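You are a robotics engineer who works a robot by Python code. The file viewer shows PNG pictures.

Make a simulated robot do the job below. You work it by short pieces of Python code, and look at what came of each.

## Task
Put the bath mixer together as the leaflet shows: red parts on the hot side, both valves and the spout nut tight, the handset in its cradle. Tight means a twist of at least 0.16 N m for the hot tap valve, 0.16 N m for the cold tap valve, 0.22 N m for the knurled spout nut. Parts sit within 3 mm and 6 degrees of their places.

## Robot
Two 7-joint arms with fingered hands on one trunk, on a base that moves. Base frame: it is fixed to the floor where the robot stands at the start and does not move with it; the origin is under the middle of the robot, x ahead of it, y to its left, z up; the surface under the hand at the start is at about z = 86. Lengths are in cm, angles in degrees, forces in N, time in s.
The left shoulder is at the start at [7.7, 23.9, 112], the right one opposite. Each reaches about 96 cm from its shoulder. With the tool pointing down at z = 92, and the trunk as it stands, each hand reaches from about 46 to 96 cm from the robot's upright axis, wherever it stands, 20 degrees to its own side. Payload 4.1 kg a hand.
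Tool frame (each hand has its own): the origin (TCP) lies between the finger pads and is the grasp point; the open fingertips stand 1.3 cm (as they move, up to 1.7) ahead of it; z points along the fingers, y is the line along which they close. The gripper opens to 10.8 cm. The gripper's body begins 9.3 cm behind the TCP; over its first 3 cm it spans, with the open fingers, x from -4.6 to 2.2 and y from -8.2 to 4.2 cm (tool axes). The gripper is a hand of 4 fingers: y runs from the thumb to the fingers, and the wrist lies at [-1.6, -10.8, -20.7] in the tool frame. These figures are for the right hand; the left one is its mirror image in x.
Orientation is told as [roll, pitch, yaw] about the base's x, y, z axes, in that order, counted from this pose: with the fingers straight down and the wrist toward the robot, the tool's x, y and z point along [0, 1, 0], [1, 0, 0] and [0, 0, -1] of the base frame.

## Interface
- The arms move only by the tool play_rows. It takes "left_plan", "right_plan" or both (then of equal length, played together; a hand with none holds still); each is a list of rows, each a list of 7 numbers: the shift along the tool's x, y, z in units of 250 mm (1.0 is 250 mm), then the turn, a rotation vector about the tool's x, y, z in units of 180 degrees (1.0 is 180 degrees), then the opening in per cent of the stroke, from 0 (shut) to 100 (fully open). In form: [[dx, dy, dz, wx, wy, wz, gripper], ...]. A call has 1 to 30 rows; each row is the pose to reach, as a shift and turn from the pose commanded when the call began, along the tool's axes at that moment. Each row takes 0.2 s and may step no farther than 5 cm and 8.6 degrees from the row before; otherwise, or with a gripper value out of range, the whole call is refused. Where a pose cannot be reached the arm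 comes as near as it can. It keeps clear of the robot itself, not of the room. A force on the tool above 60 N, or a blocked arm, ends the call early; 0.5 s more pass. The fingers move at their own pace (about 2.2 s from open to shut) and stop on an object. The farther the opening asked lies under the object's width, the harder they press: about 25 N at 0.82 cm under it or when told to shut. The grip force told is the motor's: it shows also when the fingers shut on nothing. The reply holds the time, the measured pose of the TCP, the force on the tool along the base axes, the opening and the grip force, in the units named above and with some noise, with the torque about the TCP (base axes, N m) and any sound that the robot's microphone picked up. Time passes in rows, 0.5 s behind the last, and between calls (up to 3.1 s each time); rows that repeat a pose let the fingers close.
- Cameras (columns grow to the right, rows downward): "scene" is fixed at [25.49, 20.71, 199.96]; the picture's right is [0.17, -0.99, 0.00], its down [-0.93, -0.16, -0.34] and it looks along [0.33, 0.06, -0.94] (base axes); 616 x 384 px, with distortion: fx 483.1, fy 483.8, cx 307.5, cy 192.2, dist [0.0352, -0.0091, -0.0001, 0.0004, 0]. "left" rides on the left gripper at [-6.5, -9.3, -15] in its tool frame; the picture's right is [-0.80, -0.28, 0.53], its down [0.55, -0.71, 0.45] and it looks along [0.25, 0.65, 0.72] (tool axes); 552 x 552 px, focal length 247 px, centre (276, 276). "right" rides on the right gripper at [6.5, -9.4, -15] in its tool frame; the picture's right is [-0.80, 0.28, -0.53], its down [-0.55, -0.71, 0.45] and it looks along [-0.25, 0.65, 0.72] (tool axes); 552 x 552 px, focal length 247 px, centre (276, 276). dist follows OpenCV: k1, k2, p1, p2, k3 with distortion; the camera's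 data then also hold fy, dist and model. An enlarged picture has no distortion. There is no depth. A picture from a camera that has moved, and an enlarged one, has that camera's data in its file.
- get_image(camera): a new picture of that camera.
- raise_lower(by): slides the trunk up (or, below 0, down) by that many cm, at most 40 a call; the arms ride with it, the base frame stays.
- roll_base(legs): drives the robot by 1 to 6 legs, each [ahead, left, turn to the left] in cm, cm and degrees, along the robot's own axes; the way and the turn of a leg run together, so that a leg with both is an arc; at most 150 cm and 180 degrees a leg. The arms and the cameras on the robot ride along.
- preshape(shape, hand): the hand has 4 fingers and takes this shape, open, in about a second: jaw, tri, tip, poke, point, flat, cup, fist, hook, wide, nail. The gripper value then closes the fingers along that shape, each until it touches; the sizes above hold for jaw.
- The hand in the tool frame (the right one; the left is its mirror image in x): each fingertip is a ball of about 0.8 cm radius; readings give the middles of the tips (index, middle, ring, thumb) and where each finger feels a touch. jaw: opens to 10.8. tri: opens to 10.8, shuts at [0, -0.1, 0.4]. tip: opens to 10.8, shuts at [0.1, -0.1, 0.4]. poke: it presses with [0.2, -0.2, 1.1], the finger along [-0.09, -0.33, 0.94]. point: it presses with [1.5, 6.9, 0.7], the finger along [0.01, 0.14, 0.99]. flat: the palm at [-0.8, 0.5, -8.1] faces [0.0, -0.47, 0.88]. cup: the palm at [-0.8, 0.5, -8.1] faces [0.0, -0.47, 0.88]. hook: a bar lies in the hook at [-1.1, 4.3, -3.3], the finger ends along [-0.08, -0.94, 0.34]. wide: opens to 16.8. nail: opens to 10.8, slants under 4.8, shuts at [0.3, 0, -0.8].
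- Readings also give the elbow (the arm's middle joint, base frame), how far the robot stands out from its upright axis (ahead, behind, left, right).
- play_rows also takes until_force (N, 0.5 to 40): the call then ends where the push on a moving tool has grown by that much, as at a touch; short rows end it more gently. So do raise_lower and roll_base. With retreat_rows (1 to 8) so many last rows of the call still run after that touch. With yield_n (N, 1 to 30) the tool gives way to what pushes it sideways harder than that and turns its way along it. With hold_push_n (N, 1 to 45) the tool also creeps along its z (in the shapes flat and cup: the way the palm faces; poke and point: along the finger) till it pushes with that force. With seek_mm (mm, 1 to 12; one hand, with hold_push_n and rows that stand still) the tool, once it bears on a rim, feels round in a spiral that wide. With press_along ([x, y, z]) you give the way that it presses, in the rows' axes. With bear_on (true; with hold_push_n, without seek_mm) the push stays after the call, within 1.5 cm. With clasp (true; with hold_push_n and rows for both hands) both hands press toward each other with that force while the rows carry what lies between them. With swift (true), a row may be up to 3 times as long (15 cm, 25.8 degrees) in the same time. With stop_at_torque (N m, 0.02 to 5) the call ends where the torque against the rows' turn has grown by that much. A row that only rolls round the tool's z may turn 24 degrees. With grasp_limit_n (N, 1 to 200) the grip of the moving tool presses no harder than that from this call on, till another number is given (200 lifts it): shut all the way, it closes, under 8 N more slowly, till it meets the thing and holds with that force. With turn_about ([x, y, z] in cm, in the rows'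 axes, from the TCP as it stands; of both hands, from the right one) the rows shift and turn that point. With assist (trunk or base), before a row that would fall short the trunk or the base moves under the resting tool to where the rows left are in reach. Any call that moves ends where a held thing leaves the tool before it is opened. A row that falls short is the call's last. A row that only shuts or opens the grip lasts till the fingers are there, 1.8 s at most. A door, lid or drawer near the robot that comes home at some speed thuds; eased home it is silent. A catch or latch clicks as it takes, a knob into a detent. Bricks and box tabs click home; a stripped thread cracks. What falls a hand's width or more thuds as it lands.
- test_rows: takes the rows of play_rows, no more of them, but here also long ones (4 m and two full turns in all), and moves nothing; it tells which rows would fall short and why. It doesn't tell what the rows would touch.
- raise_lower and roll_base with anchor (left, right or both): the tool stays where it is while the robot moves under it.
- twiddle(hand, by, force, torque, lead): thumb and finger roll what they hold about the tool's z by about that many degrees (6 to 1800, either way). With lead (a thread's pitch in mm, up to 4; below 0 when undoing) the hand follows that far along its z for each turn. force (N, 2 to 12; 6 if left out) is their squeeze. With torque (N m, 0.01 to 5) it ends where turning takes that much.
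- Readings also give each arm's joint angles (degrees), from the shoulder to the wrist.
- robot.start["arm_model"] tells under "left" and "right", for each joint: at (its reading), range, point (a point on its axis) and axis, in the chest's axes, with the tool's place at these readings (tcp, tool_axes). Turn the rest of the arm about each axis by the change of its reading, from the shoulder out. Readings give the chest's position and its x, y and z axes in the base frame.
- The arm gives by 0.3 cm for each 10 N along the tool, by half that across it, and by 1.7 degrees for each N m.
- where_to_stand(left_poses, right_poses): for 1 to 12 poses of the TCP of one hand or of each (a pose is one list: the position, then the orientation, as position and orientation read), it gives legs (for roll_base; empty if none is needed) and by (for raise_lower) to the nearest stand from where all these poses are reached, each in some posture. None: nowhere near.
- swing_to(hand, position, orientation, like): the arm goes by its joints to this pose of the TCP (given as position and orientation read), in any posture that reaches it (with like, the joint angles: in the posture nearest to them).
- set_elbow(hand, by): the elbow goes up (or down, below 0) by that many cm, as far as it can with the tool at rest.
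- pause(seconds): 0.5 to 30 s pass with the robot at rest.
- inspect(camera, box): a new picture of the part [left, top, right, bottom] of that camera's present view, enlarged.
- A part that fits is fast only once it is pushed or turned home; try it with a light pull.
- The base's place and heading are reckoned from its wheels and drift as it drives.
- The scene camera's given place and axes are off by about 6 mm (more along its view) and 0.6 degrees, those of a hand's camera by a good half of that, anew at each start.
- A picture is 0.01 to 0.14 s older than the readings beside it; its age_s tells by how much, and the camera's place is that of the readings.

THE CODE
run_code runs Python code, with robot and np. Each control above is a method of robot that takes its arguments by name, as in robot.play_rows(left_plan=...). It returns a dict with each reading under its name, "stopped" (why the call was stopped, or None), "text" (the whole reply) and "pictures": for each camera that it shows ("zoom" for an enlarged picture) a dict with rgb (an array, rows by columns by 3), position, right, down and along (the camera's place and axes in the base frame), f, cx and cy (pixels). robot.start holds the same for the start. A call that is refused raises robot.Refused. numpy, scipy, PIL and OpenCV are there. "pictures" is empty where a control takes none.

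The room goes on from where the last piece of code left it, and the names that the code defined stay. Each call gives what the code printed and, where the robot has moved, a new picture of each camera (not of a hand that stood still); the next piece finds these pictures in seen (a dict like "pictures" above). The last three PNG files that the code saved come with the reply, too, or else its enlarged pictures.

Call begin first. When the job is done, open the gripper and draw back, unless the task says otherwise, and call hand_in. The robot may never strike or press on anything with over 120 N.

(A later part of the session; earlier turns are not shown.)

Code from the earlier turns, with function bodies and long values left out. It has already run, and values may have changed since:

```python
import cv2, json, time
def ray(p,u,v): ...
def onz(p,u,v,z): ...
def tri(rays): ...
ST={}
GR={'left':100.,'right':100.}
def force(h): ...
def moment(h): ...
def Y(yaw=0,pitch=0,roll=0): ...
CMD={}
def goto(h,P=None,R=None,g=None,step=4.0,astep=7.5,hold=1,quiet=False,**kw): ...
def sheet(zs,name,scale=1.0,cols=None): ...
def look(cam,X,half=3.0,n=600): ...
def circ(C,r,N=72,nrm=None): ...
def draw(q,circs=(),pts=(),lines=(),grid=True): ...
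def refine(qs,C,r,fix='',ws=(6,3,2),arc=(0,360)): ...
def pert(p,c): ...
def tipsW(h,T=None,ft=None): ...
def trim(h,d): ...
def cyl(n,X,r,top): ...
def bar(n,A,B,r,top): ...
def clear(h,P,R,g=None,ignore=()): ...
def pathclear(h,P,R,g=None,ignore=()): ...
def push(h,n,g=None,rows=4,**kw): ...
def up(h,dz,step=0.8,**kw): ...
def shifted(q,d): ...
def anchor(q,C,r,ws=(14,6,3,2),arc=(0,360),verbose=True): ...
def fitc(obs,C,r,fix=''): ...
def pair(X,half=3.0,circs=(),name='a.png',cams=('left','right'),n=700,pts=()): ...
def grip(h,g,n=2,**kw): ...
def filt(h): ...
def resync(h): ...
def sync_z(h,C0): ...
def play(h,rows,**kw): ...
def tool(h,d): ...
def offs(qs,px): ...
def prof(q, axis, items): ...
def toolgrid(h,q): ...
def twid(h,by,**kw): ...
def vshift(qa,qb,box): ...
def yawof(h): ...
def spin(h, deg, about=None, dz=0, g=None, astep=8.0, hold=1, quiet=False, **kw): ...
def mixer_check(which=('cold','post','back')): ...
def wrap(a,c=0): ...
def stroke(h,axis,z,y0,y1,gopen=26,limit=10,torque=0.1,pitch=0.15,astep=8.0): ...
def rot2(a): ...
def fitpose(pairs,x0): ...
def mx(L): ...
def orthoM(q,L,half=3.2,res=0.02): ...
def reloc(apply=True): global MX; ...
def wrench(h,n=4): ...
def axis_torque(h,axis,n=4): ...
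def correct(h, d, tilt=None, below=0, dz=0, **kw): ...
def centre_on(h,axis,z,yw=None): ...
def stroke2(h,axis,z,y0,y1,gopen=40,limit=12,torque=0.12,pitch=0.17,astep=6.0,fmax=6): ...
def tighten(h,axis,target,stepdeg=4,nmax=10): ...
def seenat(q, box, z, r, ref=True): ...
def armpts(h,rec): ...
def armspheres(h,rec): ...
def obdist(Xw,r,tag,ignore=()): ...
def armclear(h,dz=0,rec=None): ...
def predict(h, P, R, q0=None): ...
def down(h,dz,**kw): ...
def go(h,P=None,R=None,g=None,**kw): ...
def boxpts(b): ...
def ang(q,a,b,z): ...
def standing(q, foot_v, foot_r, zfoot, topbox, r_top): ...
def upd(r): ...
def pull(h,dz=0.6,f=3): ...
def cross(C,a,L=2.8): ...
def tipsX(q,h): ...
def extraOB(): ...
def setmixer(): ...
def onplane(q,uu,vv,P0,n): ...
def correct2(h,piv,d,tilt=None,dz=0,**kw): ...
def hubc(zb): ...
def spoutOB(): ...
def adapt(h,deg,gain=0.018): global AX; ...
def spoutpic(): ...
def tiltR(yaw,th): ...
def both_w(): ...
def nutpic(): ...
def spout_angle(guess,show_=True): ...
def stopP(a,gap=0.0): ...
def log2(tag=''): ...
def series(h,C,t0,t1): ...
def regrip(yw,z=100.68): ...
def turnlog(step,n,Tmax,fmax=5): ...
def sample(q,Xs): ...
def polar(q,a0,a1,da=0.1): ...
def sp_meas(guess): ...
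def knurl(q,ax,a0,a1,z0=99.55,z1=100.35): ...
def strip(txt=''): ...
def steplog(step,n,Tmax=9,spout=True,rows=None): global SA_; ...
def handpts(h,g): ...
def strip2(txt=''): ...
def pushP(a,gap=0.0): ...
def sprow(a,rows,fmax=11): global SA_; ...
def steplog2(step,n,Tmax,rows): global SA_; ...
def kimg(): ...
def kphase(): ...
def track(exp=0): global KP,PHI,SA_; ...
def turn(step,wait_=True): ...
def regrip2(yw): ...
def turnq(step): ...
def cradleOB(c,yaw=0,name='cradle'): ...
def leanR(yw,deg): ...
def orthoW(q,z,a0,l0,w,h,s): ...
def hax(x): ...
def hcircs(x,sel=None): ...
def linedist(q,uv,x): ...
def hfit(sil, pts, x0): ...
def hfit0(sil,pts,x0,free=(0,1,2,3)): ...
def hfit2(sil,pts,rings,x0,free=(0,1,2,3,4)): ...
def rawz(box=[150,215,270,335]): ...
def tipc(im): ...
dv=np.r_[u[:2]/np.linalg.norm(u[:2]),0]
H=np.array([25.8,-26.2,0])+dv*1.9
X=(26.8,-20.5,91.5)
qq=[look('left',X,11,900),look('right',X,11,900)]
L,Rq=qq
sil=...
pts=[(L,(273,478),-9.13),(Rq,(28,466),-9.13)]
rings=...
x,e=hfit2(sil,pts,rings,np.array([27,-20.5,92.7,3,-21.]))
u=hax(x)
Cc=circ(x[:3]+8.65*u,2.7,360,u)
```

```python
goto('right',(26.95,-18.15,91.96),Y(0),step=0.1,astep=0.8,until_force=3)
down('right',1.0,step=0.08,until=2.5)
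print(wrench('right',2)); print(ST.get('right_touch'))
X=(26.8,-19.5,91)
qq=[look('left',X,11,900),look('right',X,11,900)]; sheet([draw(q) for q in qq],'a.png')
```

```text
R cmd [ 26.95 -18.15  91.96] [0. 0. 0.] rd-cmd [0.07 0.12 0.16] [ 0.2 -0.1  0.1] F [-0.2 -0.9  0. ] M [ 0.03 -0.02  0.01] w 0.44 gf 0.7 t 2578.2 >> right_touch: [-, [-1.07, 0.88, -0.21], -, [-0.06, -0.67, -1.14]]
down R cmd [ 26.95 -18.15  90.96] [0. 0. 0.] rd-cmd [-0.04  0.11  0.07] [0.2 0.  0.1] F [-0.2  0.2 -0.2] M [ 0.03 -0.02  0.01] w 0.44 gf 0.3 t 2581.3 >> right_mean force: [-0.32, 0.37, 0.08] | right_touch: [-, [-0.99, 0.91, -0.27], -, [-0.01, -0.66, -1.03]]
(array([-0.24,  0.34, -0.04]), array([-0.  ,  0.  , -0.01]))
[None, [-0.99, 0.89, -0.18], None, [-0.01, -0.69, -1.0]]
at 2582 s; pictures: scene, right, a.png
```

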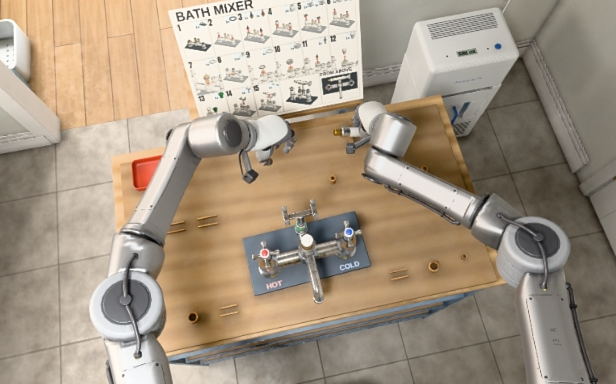

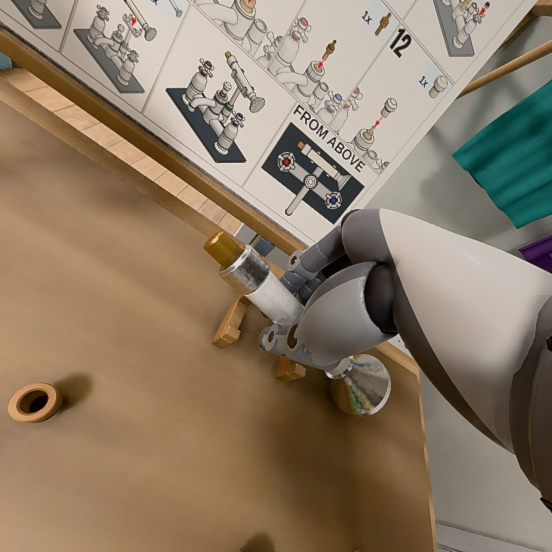

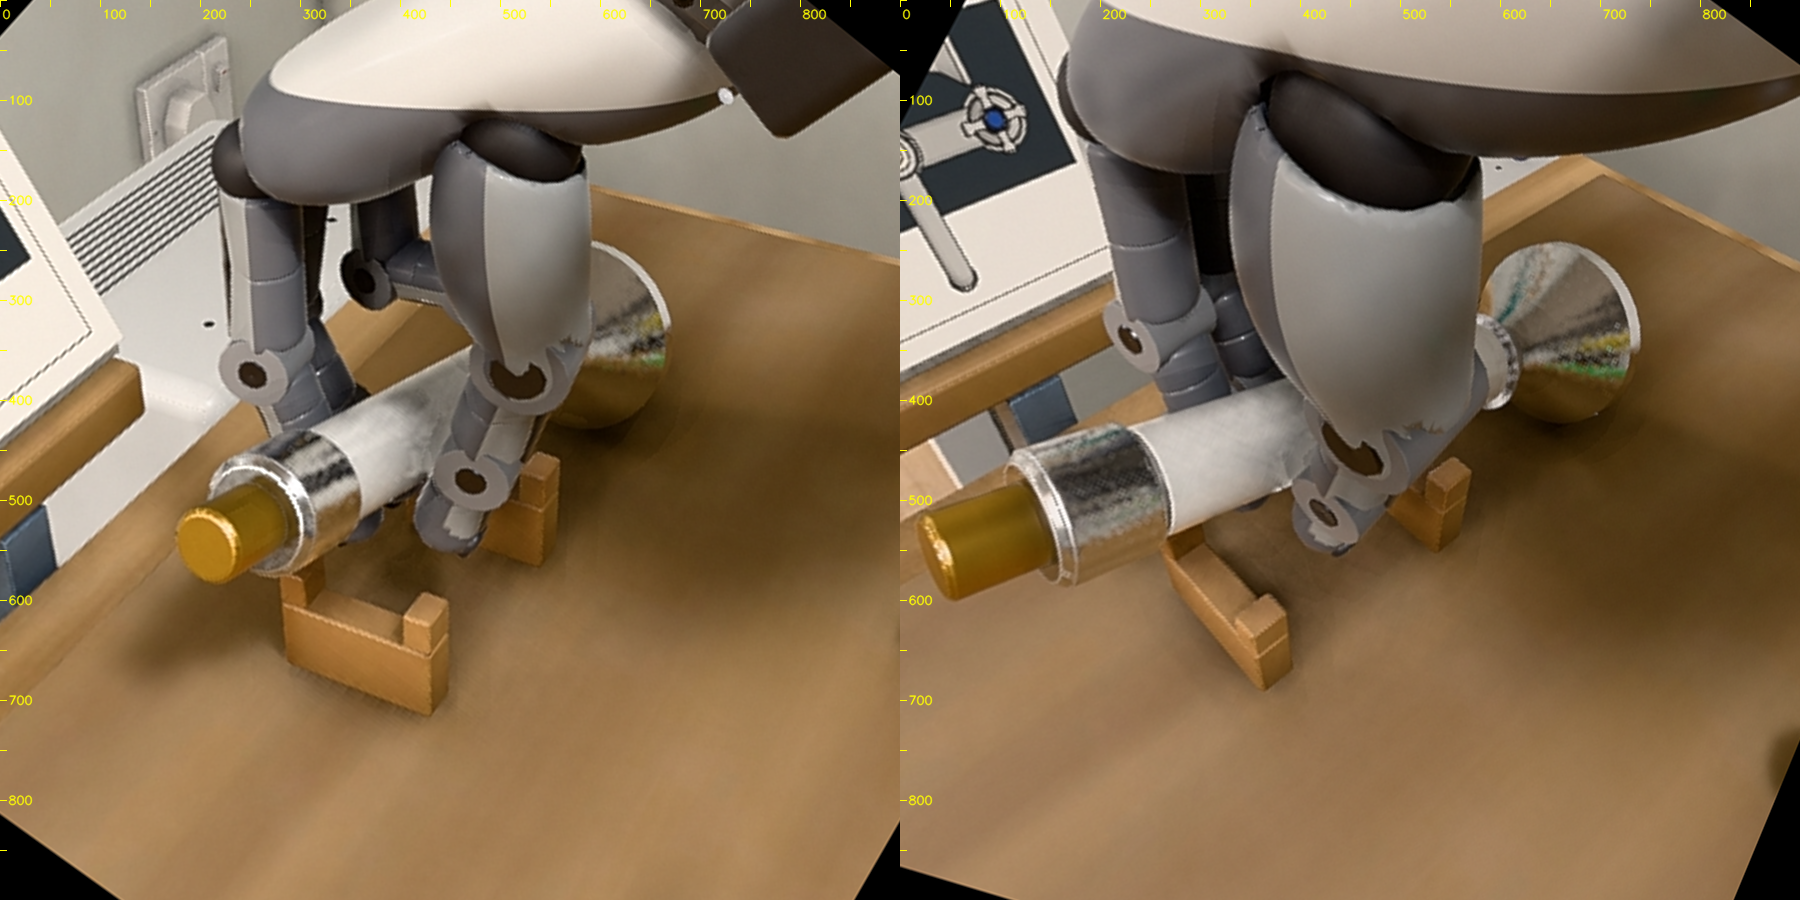

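```python
L,Rq=qq
sil=[(L,(330,418),1.14),(L,(465,351),1.14),(L,(370,511),1.14),(Rq,(245,421),1.14),(Rq,(380,381),1.14),(Rq,(280,531),1.14),(Rq,(390,486),1.14)]
pts=[(L,(206,548),-9.13),(Rq,(31,561),-9.13)]
rings=[(L,(671,335),8.6,2.7),(L,(600,242),8.6,2.7),(L,(592,429),8.3,2.7),(Rq,(657,242),8.4,2.7),(Rq,(741,335),8.65,2.7),(Rq,(662,423),8.3,2.7),(Rq,(122,449),-7.35,1.3),(Rq,(170,585),-7.35,1.3)]
x,e=hfit2(sil,pts,rings,np.array([27,-19.5,91.7,1,-15.])); print(x,e)
u=hax(x); Cc=circ(x[:3]+8.65*u,2.7,360,u); print('tip',x[:3]-9.13*u,'head',x[:3]+8.65*u, 'lowest',Cc[np.argmin(Cc[:,2])])
for l_ in(-15.4,-21.4): s=(l_-x[1])/u[1]; print(l_,s,x[:3]+s*u)
for nm,(a_,b_) in {'rest1 near':((425,605),(361,610)),'rest2 near':((540,464),(548,471))}.items():
    print(nm,*tri([ray(L,*a_),ray(Rq,*b_)]))
```

```text
[ 27.28 -19.61  91.81  -2.1  -15.02] [-0.04 -0.1   0.02  0.07  0.04  0.    0.    0.06  0.04  0.    0.08 -0.02  0.07 -0.06 -0.07  0.15  0.17  0.11 -0.07  0.13  0.03]
tip [ 27.6  -10.8   94.17] head [ 26.97 -27.96  89.56] lowest [ 27.   -27.26  86.96]
-15.4 -4.359595121072177 [ 27.43 -15.4   92.94]
-21.4 1.8568022752453615 [ 27.21 -21.4   91.33]
rest1 near [ 25.33 -15.58  89.68] [0.01889526439460075, 0.018895264394582327]
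rest2 near [ 25.43 -21.77  89.54] [0.03884418804900092, 0.03884418804898906]
at 2582 s; pictures: none, as the robot has not moved
```

```python
goto('right',(26.67,-18.15,90.8),Y(1.0),step=0.08,astep=0.5,until_force=3)
down('right',1.2,step=0.07,until=2.2)
print(wrench('right',2)); print(ST.get('right_touch'))
X=(26.8,-19.5,90.3)
qq=[look('left',X,10,900),look('right',X,10,900)]; sheet([draw(q) for q in qq],'a.png')
```

```text
R cmd [ 26.67 -18.15  90.8 ] [0. 0. 1.] rd-cmd [-0.11  0.02 -0.02] [ 0.1 -0.1  0. ] F [ 1.   0.1 -0.6] M [-0.04  0.03  0.01] w 0.44 gf 0.6 t 2583.9 >> right_touch: [-, [-1.0, 0.8, -0.17], -, [0.05, -0.71, -1.01]]
down R cmd [ 26.67 -18.15  89.6 ] [0. 0. 1.] rd-cmd [0.02 0.08 0.  ] [ 0.1 -0.1  0. ] F [-0.2 -0.2  0.4] M [ 0.02  0.   -0.01] w 0.44 gf 0.5 t 2588.1 >> right_mean force: [-0.24, 0.17, 0.03] | right_touch: [[1.09, 1.41, -1.25], -, -, [0.06, -0.69, -1.07]]
(array([-0.09,  0.02,  0.  ]), array([-0.01, -0.01, -0.02]))
[[1.12, 1.37, -1.24], None, None, [0.06, -0.7, -0.99]]
at 2589 s; pictures: scene, right, a.png
```

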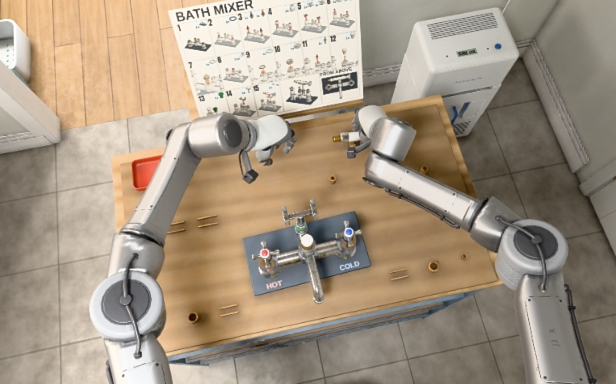

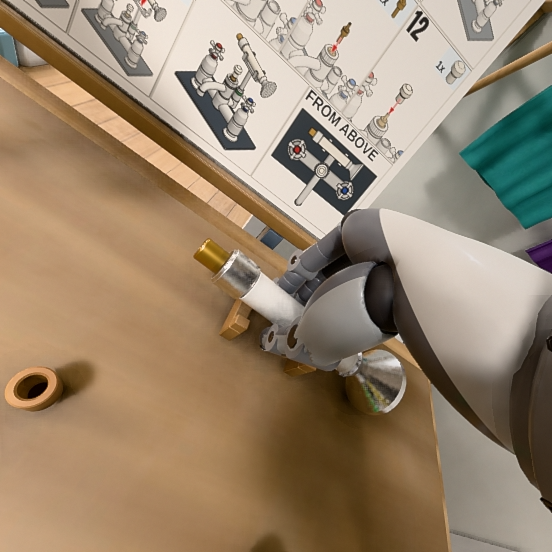

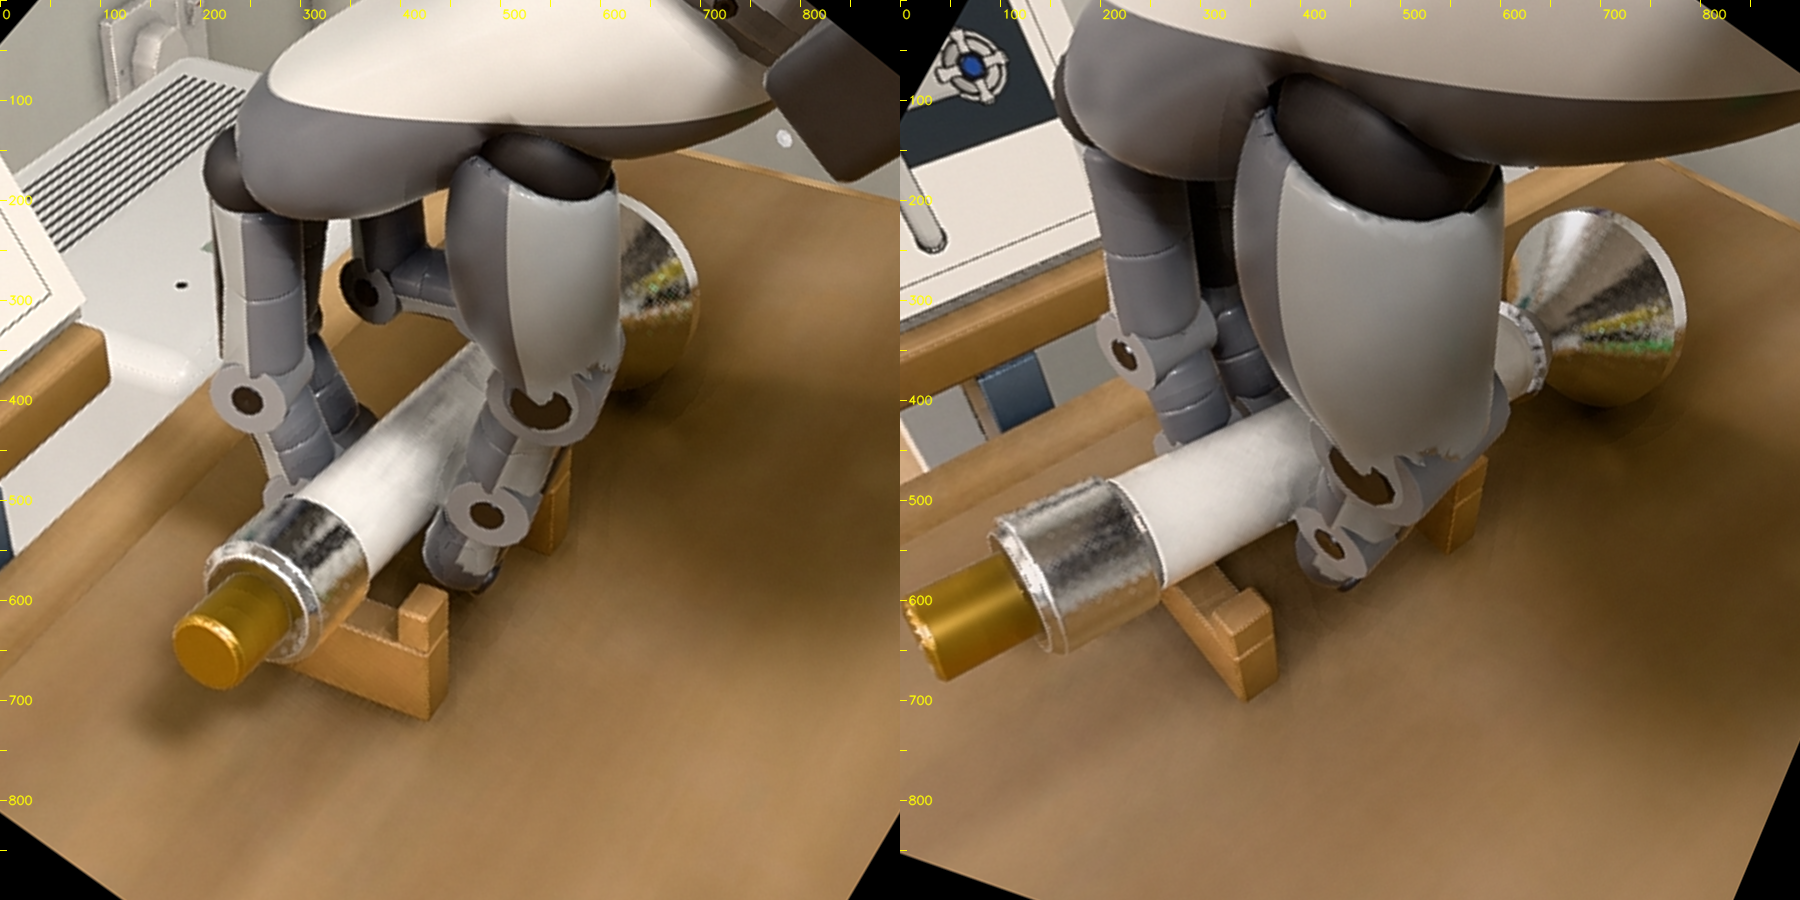

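```python
down('right',0.82,step=0.06,until=2.2)
print(ST.get('right_touch'))
grip('right',10,2); print(ST.get('right_touch'))
grip('right',17,2); print(ST.get('right_touch'))
X=(26.8,-19.5,90.1)
qq=[look('left',X,10,900),look('right',X,10,900)]; sheet([draw(q) for q in qq],'a.png')
```

```text
down R cmd [ 26.67 -18.15  88.78] [0. 0. 1.] rd-cmd [ 0.04  0.05 -0.07] [ 0.1 -0.1  0. ] F [0.4 0.2 0.5] M [ 0.    0.01 -0.01] w 0.37 gf 0.3 t 2592.4 >> right_mean force: [-0.19, -0.14, -0.03] | right_touch: [[1.14, 1.42, -1.34], -, -, [0.11, -0.76, -1.12]]
[[1.14, 1.42, -1.34], None, None, [0.11, -0.76, -1.12]]
grip R cmd [ 26.67 -18.15  88.78] [0. 0. 1.] rd-cmd [ 0.04  0.02 -0.05] [ 0.1 -0.2  0. ] F [ 0.7 -1.  -0.7] M [-0.   -0.01  0.  ] w 0.93 gf 0.1 t 2593.8 >> right_mean force: [-0.08, 0.32, 0.06]
None
grip R cmd [ 26.67 -18.15  88.78] [0. 0. 1.] rd-cmd [ 0.05  0.03 -0.05] [ 0.1 -0.2  0. ] F [ 0.5 -0.1 -0.8] M [ 0.    0.03 -0.01] w 1.63 gf 0.1 t 2594.8 >> right_mean force: [-0.07, -0.17, 0.02]
None
at 2595 s; pictures: scene, right, a.png
```

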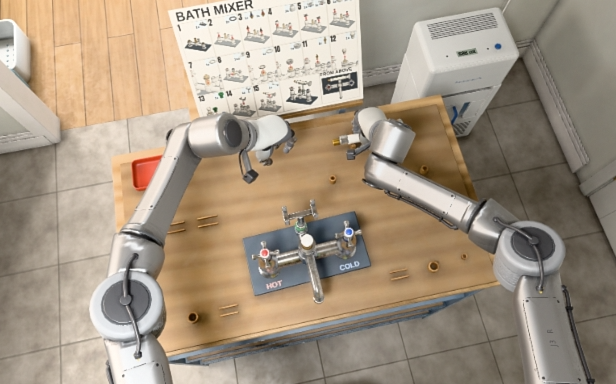

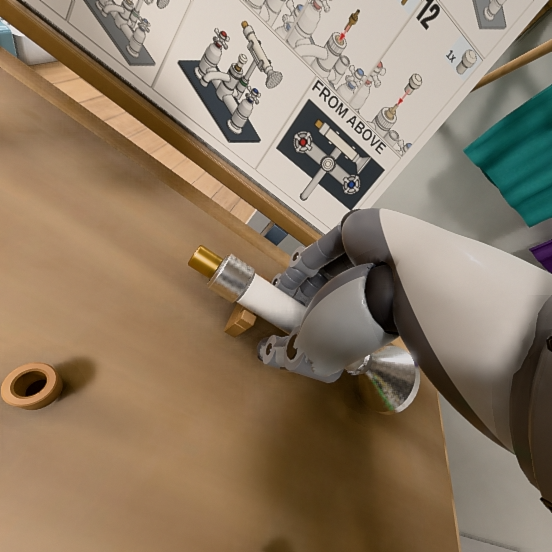

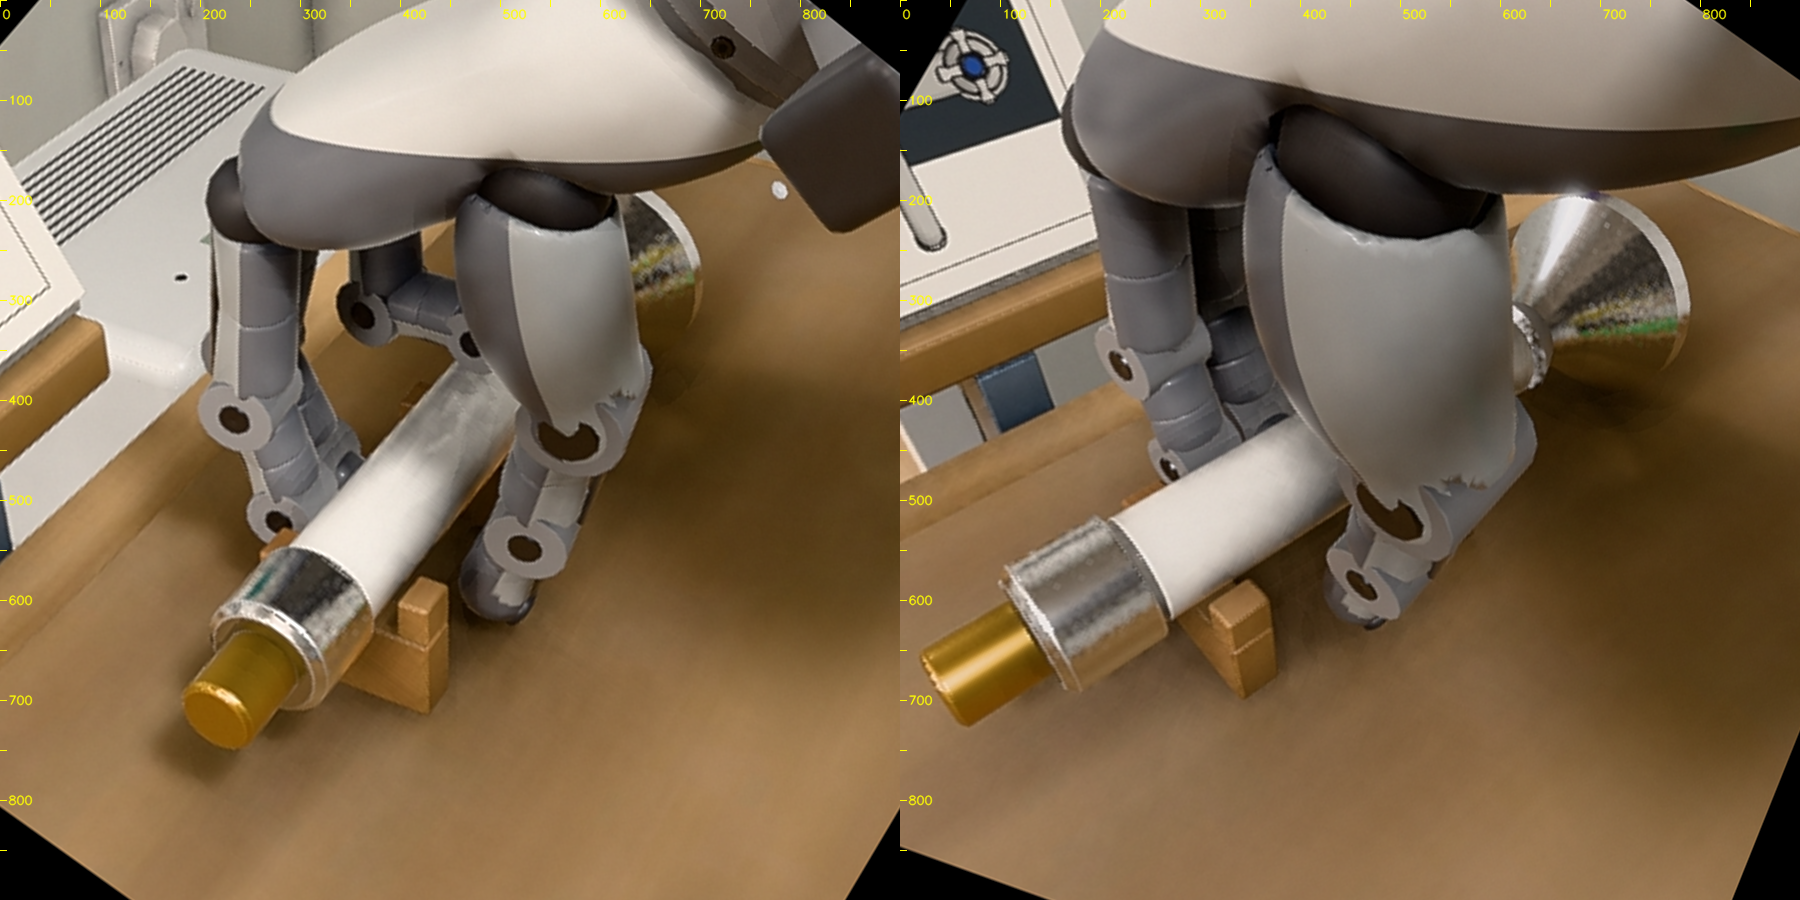

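```python
grip('right',33,2)
goto('right',(26.95,-18.75,90.75),Y(0),step=0.25,until_force=2.5)
X=(26.8,-19.5,90.1)
qq=[look('left',X,10,900),look('right',X,10,900)]; sheet([draw(q) for q in qq],'a.png')
def feel(h,n=5):
    T=[];F=[];W=[]
    for i in range(n):
        r=play(h,[[0,0,0,0,0,0,GR[h]]]); t=r.get(h+'_touch'); f=r[h+'_fingertips']
        if t and all(t[k] is not None for k in(0,1,3)): T.append([t[k] for k in(0,1,3)]); F.append([f[k] for k in(0,1,3)])
        W.append(np.r_[force(h),moment(h)])
    if not T: print('no full touch',t); return None
    T=np.mean(T,0); F=np.mean(F,0); print('  touch',T.round(2).tolist(),'dz(up+)',(F[:,2]-T[:,2]).round(2),'tips',F.round(2).tolist(),'W',np.mean(W,0).round(2),'gf',ST[h+'_grip_force'],'w',ST[h+'_grip_width'],'t',ST['time_s']); return T,F
grip('right',0,3,grasp_limit_n=4)
feel('right',5)
```

```text
grip R cmd [ 26.67 -18.15  88.78] [0. 0. 1.] rd-cmd [ 0.05  0.03 -0.05] [ 0.1 -0.2  0. ] F [ 0.4  0.3 -0.5] M [-0.02  0.01  0.01] w 3.21 gf 0.1 t 2596.0 >> right_mean force: [0.05, -0.04, 0.09]
 R cmd [ 26.95 -18.74  90.76] [ 0. -0. -0.] rd-cmd [0.02 0.1  0.06] [ 0.2 -0.2 -0.1] F [-0.2 -0.8 -0.7] M [ 0.02  0.02 -0.02] w 3.21 gf 0.1 t 2598.4 
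grip R cmd [ 26.95 -18.74  90.76] [ 0. -0. -0.] rd-cmd [0.01 0.11 0.04] [ 0.2 -0.2 -0.1] F [-0.6 -0.1  0.9] M [-0.   -0.01  0.02] w 1.67 gf 3.6 t 2600.0 >> right_mean force: [-0.17, -0.08, -0.09] | right_touch: [[0.91, 1.1, 0.49], [-1.0, 1.06, 0.47], -, [-0.06, -1.05, 0.43]]
  touch [[0.92, 1.13, 0.49], [-0.88, 1.13, 0.4], [-0.07, -1.09, 0.33]] dz(up+) [0.02 0.04 0.01] tips [[0.83, 1.72, 0.51], [-0.92, 1.7, 0.44], [-0.07, -1.79, 0.34]] W [-0.22  0.26  0.58  0.    0.01 -0.02] gf 4.3 w 1.52 t 2602.7
at 2603 s; pictures: scene, right, a.png
```

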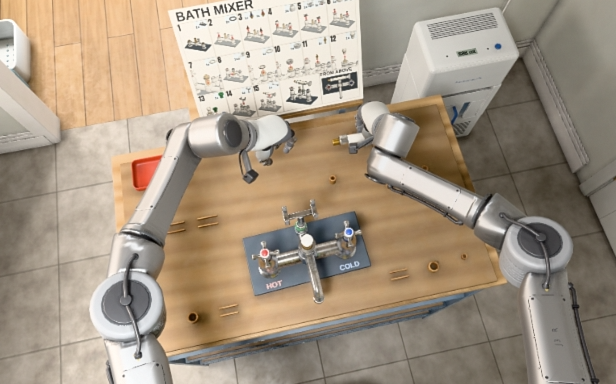

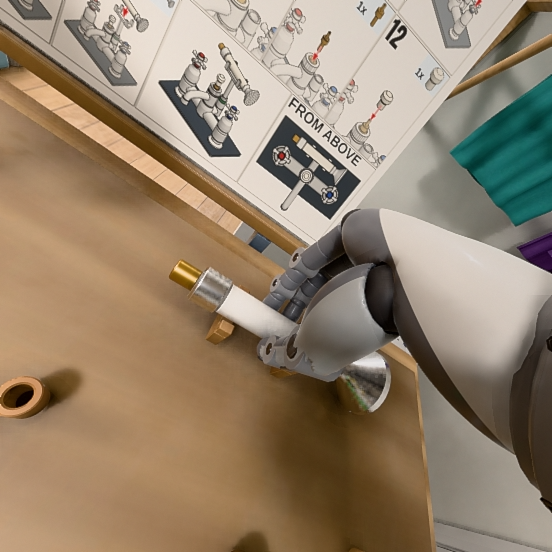

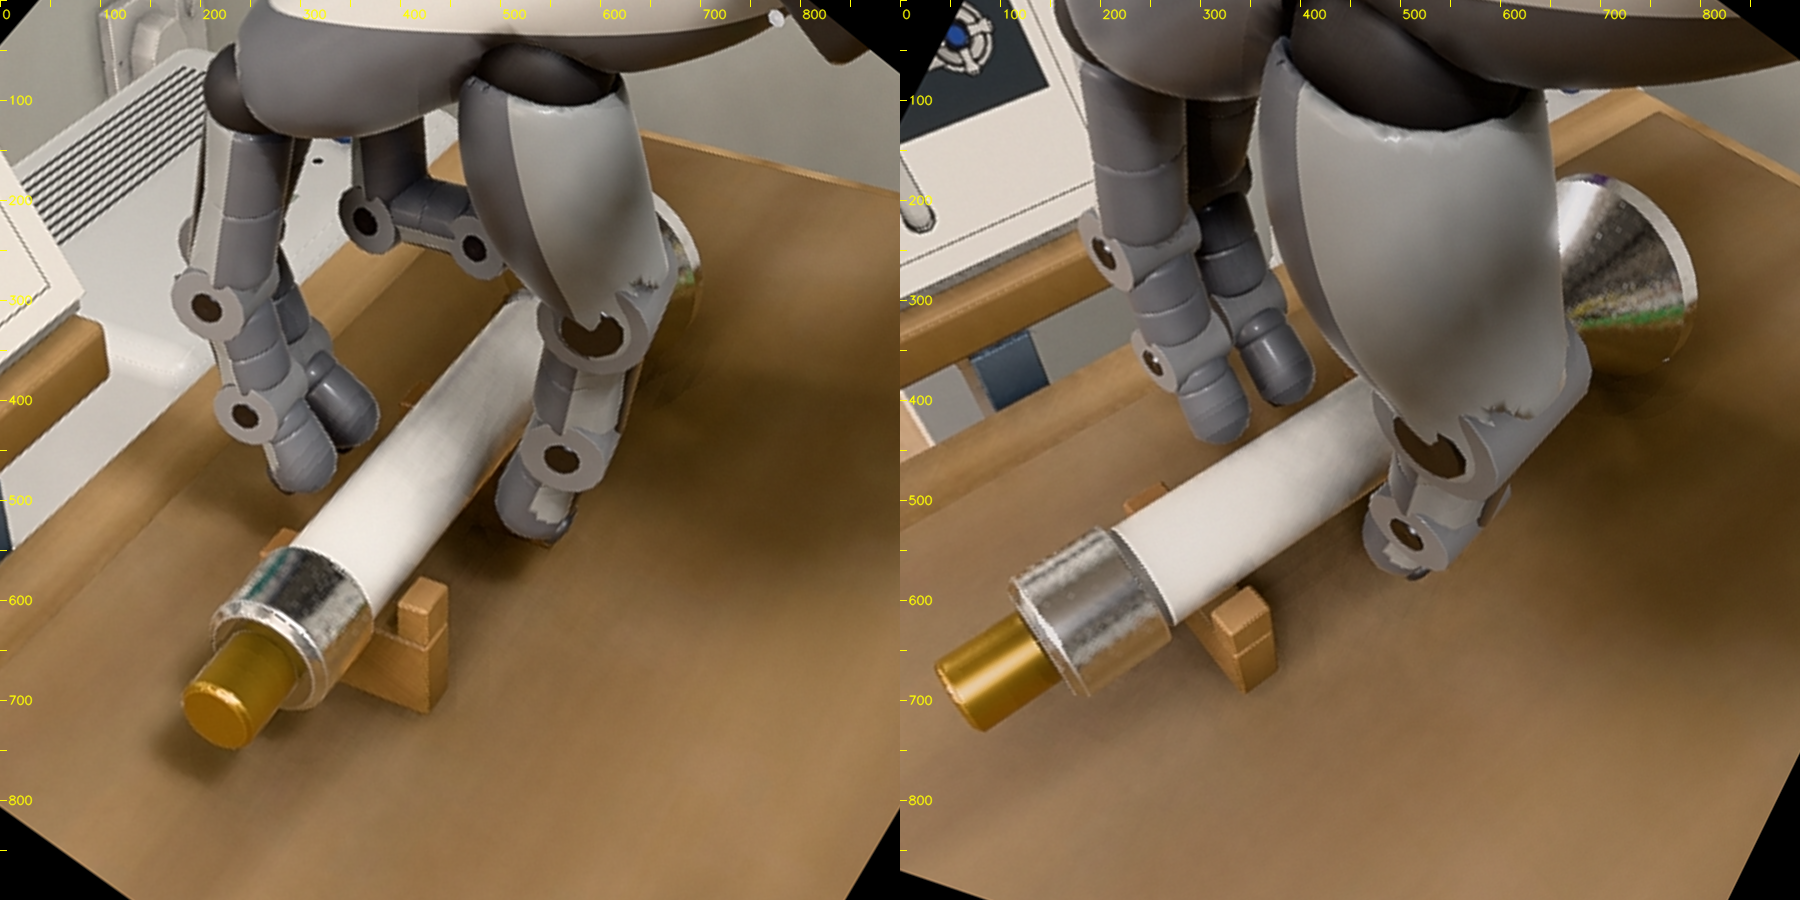

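```python
L,Rq=qq
tp,e=tri([ray(L,216,717),ray(Rq,58,698)]); print(tp,e,'centre l',tp[1]-9.13)
need=-17.1-(tp[1]-9.13); print('need',need)
grip('right',0,1,grasp_limit_n=6)
goto('right',(26.93,-17.95,90.76),step=0.1,until_force=4)
for k in range(2):
    grip('right',26,2)
    goto('right',(26.93,-18.8,90.72),step=0.3,until_force=3,quiet=True)
    grip('right',0,3,grasp_limit_n=6); feel('right',3)
    goto('right',(26.93,-18.8+min(0.85,(need-0.79)/2),90.72),step=0.1,until_force=4)
grip('right',28,2)
qq=[look('left',X,10,900),look('right',X,10,900)]; sheet([draw(q) for q in qq],'a.png')
```

```text
[ 26.86 -10.33  90.01] [0.003529730473369781, 0.003529730473362758] centre l -19.459526139830253
need 2.359526139830251
grip R cmd [ 26.95 -18.74  90.76] [ 0. -0. -0.] rd-cmd [0.02 0.08 0.03] [ 0.2 -0.2 -0.1] F [-0.4 -0.6  0.3] M [ 0.01  0.01 -0.02] w 1.63 gf 5.9 t 2603.4 >> right_mean force: [-0.78, -0.28, 0.03] | right_touch: [[1.0, 1.03, 0.52], [-0.86, 1.06, 0.39], -, [0.03, -1.18, 0.44]]
 R cmd [ 26.93 -17.95  90.76] [ 0. -0. -0.] rd-cmd [-0.05  0.04  0.01] [ 0.2 -0.2 -0.1] F [-0.  -1.2  0.4] M [-0.05 -0.   -0.01] w 1.61 gf 6.3 t 2605.7 >> right_touch: [[0.88, 1.13, 0.53], [-0.85, 1.14, 0.41], -, [0.03, -1.13, 0.43]]
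grip R cmd [ 26.93 -17.95  90.76] [ 0. -0. -0.] rd-cmd [-0.03  0.06 -0.02] [ 0.2 -0.2 -0.1] F [ 0.2 -0.3 -0.1] M [0.05 0.01 0.01] w 2.86 gf 0.0 t 2607.3 >> right_mean force: [0.03, -0.22, 0.21]
grip R cmd [ 26.93 -18.8   90.72] [ 0. -0. -0.] rd-cmd [-0.02  0.11  0.06] [ 0.2 -0.2 -0.1] F [ 1.2 -0.3 -0.2] M [ 0.02  0.02 -0.03] w 1.91 gf 5.7 t 2610.2 >> right_mean force: [0.42, 0.03, 0.14] | right_touch: [[0.86, 0.98, 0.32], [-1.03, 1.06, 0.35], -, [0.05, -1.21, 0.32]]
  touch [[0.89, 1.0, 0.42], [-1.01, 1.04, 0.39], [0.03, -1.2, 0.28]] dz(up+) [-0.    0.06 -0.08] tips [[0.9, 1.6, 0.42], [-0.88, 1.72, 0.45], [-0.1, -1.93, 0.2]] W [ 0.14 -0.02  0.17  0.01 -0.02  0.  ] gf 6.2 w 2.01 t 2611.6
 R cmd [ 26.93 -18.02  90.72] [ 0. -0. -0.] rd-cmd [ 0.13 -0.07  0.04] [ 0.2 -0.2 -0.1] F [ 0.1 -0.6 -0.3] M [0.01 0.02 0.04] w 2.01 gf 6.1 t 2613.6 >> right_touch: [[0.95, 0.97, 0.4], [-0.94, 1.0, 0.45], -, [-0.01, -1.16, 0.26]]
grip R cmd [ 26.93 -18.02  90.72] [ 0. -0. -0.] rd-cmd [ 0.12 -0.04  0.01] [ 0.2 -0.2 -0.1] F [0.8 0.4 0. ] M [-0.01  0.01 -0.02] w 2.81 gf 0.0 t 2615.3 >> right_mean force: [-0.31, 0.02, -0.1]
grip R cmd [ 26.93 -18.8   90.72] [ 0. -0. -0.] rd-cmd [ 0.12  0.07 -0.11] [ 0.2 -0.2 -0.1] F [-0.2  0.1  0.4] M [-0.01  0.    0.  ] w 2.02 gf 6.0 t 2617.9 >> right_mean force: [0.34, -0.26, 0.31] | right_touch: [[0.92, 1.02, 0.42], [-0.89, 0.98, 0.47], -, [-0.03, -1.28, 0.35]]
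  touch [[0.92, 1.0, 0.44], [-0.98, 0.99, 0.37], [-0.06, -1.3, 0.29]] dz(up+) [-0.06  0.08  0.03] tips [[0.9, 1.71, 0.38], [-0.94, 1.63, 0.45], [-0.08, -1.89, 0.32]] W [ 0.9   0.11  0.23 -0.02 -0.01  0.  ] gf 5.7 w 2.06 t 2619.2
 R cmd [ 26.93 -18.02  90.72] [ 0. -0. -0.] rd-cmd [-0.08  0.03  0.05] [ 0.2 -0.2 -0.1] F [ 0.5 -0.6 -0.8] M [-0.03 -0.01  0.  ] w 2.05 gf 5.8 t 2621.5 >> right_touch: [[0.84, 1.1, 0.42], [-0.98, 0.99, 0.35], -, [-0.07, -1.22, 0.33]]
grip R cmd [ 26.93 -18.02  90.72] [ 0. -0. -0.] rd-cmd [-0.08  0.06  0.06] [ 0.2 -0.2 -0.1] F [-0.   0.2 -0.3] M [-0.01 -0.01 -0.02] w 2.92 gf 0.0 t 2623.1 >> right_mean force: [0.34, -0.29, -0.3]
at 2623 s; pictures: scene, right, a.png
```

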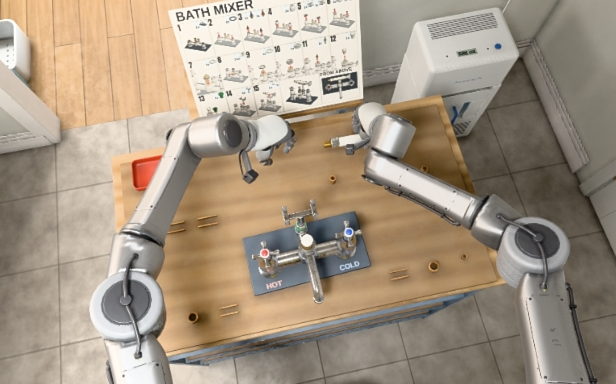

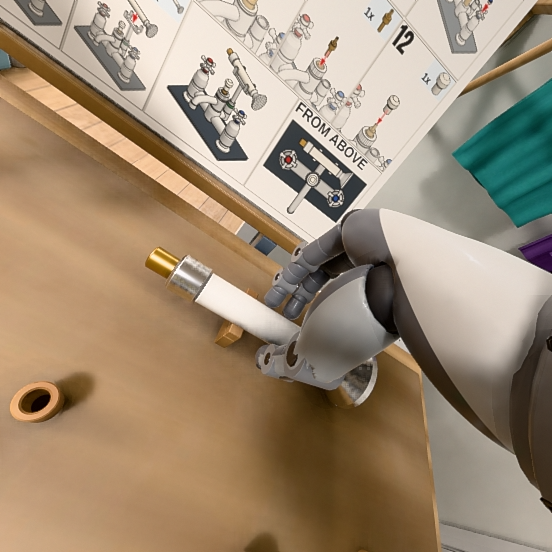

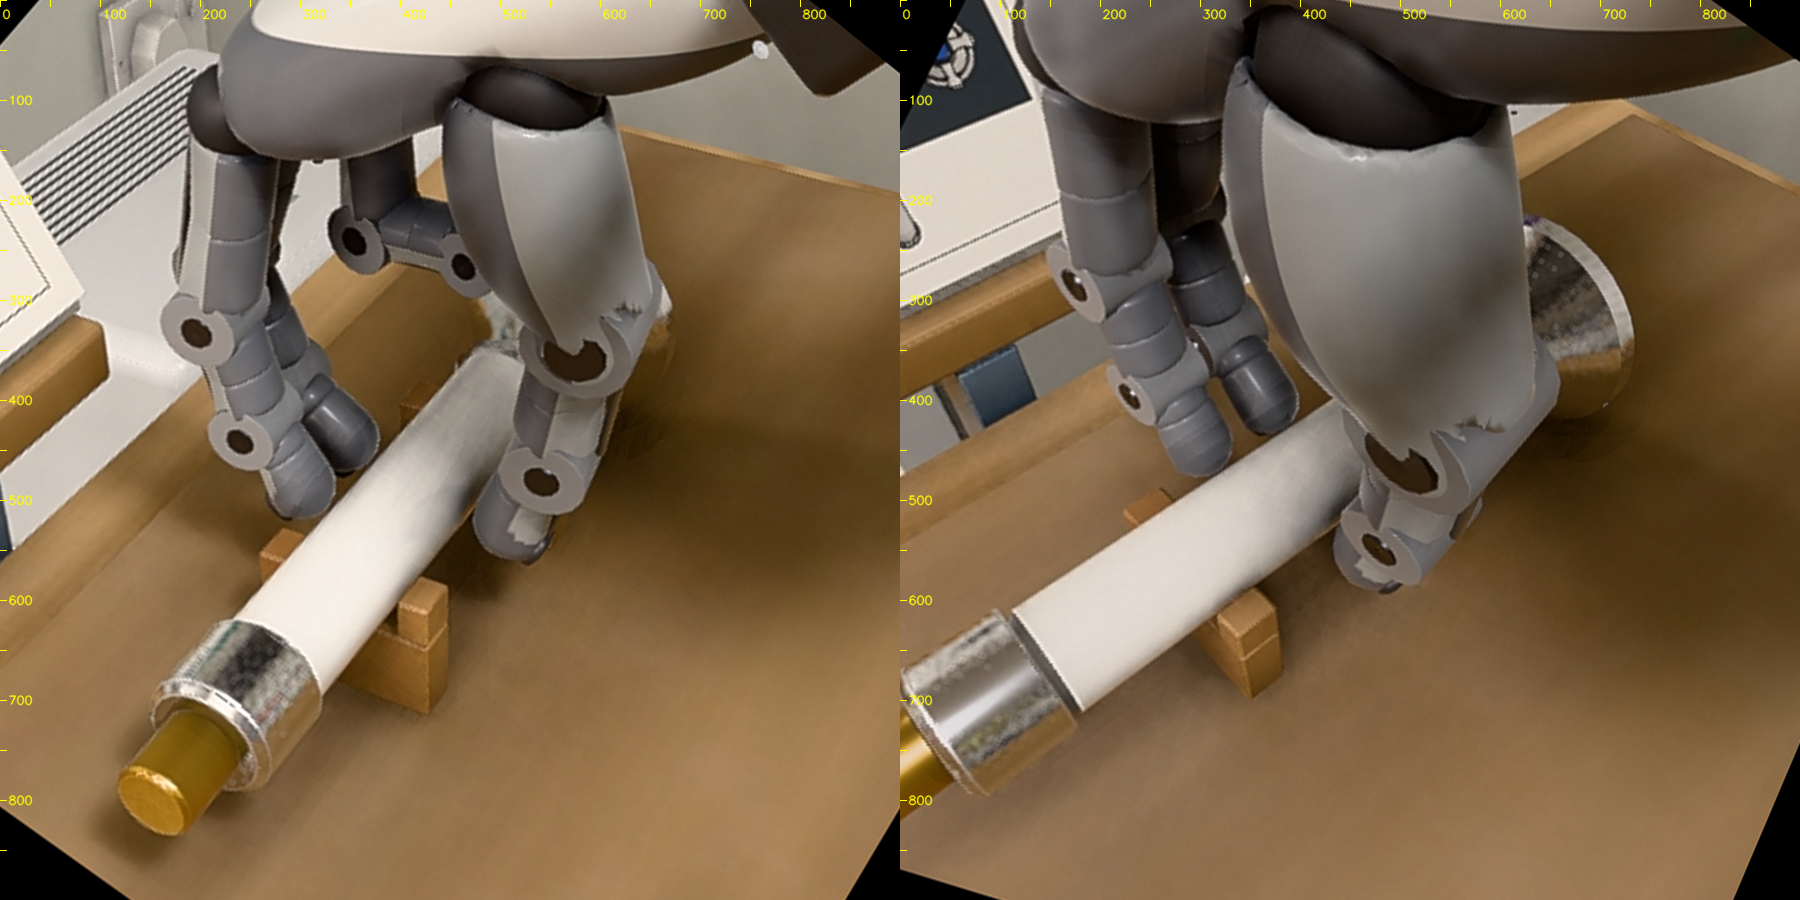

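```python
print('centre l',onz(qq[0],152,803,90.01)[1]-9.13)
def hmarks():
    im=robot.inspect(camera='right',box=[130,225,230,325])['pictures']['zoom']['rgb']
    hsv=cv2.cvtColor(im,cv2.COLOR_RGB2HSV); m=((hsv[...,1]>190)&(hsv[...,0]>14)&(hsv[...,0]<30)).astype(np.uint8)
    m=cv2.morphologyEx(m,cv2.MORPH_CLOSE,np.ones((15,15))); n,lab,st,cen=cv2.connectedComponentsWithStats(m); k=1+np.argmax(st[1:,4])
    return cen[k].round(1),int(st[k,4]),im
goto('right',(26.93,-18.8,90.68),step=0.3,until_force=3)
grip('right',0,3,grasp_limit_n=6)
grip('right',0,1,grasp_limit_n=11)
m0=hmarks(); print(m0[:2])
up('right',0.4,step=0.1)
ims=[m0[2]]
for k in range(5):
    r=feel('right',3); m=hmarks(); print(m[:2]); 
    if k in(0,4): ims.append(m[2])
    if r is None or abs((r[1][:,2]-r[0][:,2]).mean())>0.18: break
    upd(robot.pause(seconds=2.5))
sheet(ims,'a.png')
```

```text
centre l -17.13906995073005
 R cmd [ 26.93 -18.8   90.68] [ 0. -0. -0.] rd-cmd [ 0.03 -0.02 -0.03] [ 0.2 -0.2 -0.1] F [-0.2  0.6 -0.4] M [-0.01  0.01 -0.02] w 2.91 gf 0.0 t 2624.1 
grip R cmd [ 26.93 -18.8   90.68] [ 0. -0. -0.] rd-cmd [ 0.08 -0.01 -0.08] [ 0.2 -0.2 -0.1] F [ 0.4 -1.2 -0.6] M [-0.01  0.   -0.02] w 1.95 gf 6.2 t 2625.8 >> right_mean force: [-0.27, 0.02, 0.11] | right_touch: [[1.03, 1.11, 0.4], [-0.89, 1.11, 0.46], -, [-0.09, -1.12, 0.3]]
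grip R cmd [ 26.93 -18.8   90.68] [ 0. -0. -0.] rd-cmd [-0.01  0.11 -0.21] [ 0.2 -0.2 -0.1] F [-0.4 -0.5 -0.3] M [0.03 0.01 0.01] w 1.92 gf 10.9 t 2626.5 >> right_mean force: [-0.09, -0.29, 0.08] | right_touch: [[0.98, 1.1, 0.43], [-1.03, 1.08, 0.36], -, [0.01, -1.07, 0.25]]
(array([125. , 146.6]), 14722)
 R cmd [ 26.93 -18.8   91.08] [ 0. -0. -0.] rd-cmd [-0.1   0.02  0.02] [ 0.2 -0.2 -0.1] F [ 0.2  0.2 -0.8] M [ 0.01  0.02 -0.01] w 1.87 gf 11.7 t 2628.2 >> right_touch: [[1.02, 0.99, 0.48], [-1.03, 1.05, 0.34], -, [0.05, -1.07, 0.29]]
  touch [[1.0, 1.05, 0.42], [-1.0, 1.08, 0.46], [-0.02, -1.07, 0.3]] dz(up+) [-0.04 -0.04  0.04] tips [[0.97, 1.7, 0.38], [-0.99, 1.64, 0.42], [0.05, -1.68, 0.34]] W [-0.23  0.05 -1.    0.01 -0.01  0.01] gf 11.3 w 1.88 t 2630.3
(array([126.1, 145.8]), 14363)
  touch [[1.0, 1.12, 0.4], [-0.88, 1.09, 0.41], [0.0, -1.21, 0.3]] dz(up+) [-0.03 -0.04  0.02] tips [[1.04, 1.58, 0.37], [-0.88, 1.58, 0.36], [0.05, -1.77, 0.32]] W [ 0.29  0.46 -1.33  0.02 -0.   -0.02] gf 11.4 w 1.8 t 2634.9
(array([118.3, 154.4]), 14859)
  touch [[1.01, 1.09, 0.38], [-0.9, 1.11, 0.42], [-0.01, -1.23, 0.3]] dz(up+) [-0.01 -0.06  0.04] tips [[1.04, 1.58, 0.37], [-0.87, 1.53, 0.36], [-0.01, -1.81, 0.34]] W [-0.28  0.   -2.    0.01  0.    0.01] gf 11.1 w 1.85 t 2639.5
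(array([118.1, 154.6]), 15041)
  touch [[0.92, 1.12, 0.4], [-0.96, 1.05, 0.41], [-0.07, -1.23, 0.32]] dz(up+) [-0.01 -0.01  0.02] tips [[0.91, 1.59, 0.39], [-0.97, 1.58, 0.39], [-0.08, -1.81, 0.34]] W [-0.83  0.36 -2.27 -0.01  0.02  0.01] gf 10.4 w 1.81 t 2644.1
(array([124.1, 150.6]), 14716)
  touch [[0.98, 0.98, 0.39], [-0.99, 1.09, 0.41], [-0.03, -1.22, 0.3]] dz(up+) [-0.02  0.01  0.03] tips [[1.01, 1.62, 0.37], [-0.99, 1.62, 0.42], [-0.13, -1.83, 0.33]] W [ 0.01  0.57 -1.27  0.01 -0.    0.  ] gf 11.3 w 1.84 t 2648.7
(array([114.6, 157.3]), 15337)
at 2651 s; pictures: scene, right, a.png
```

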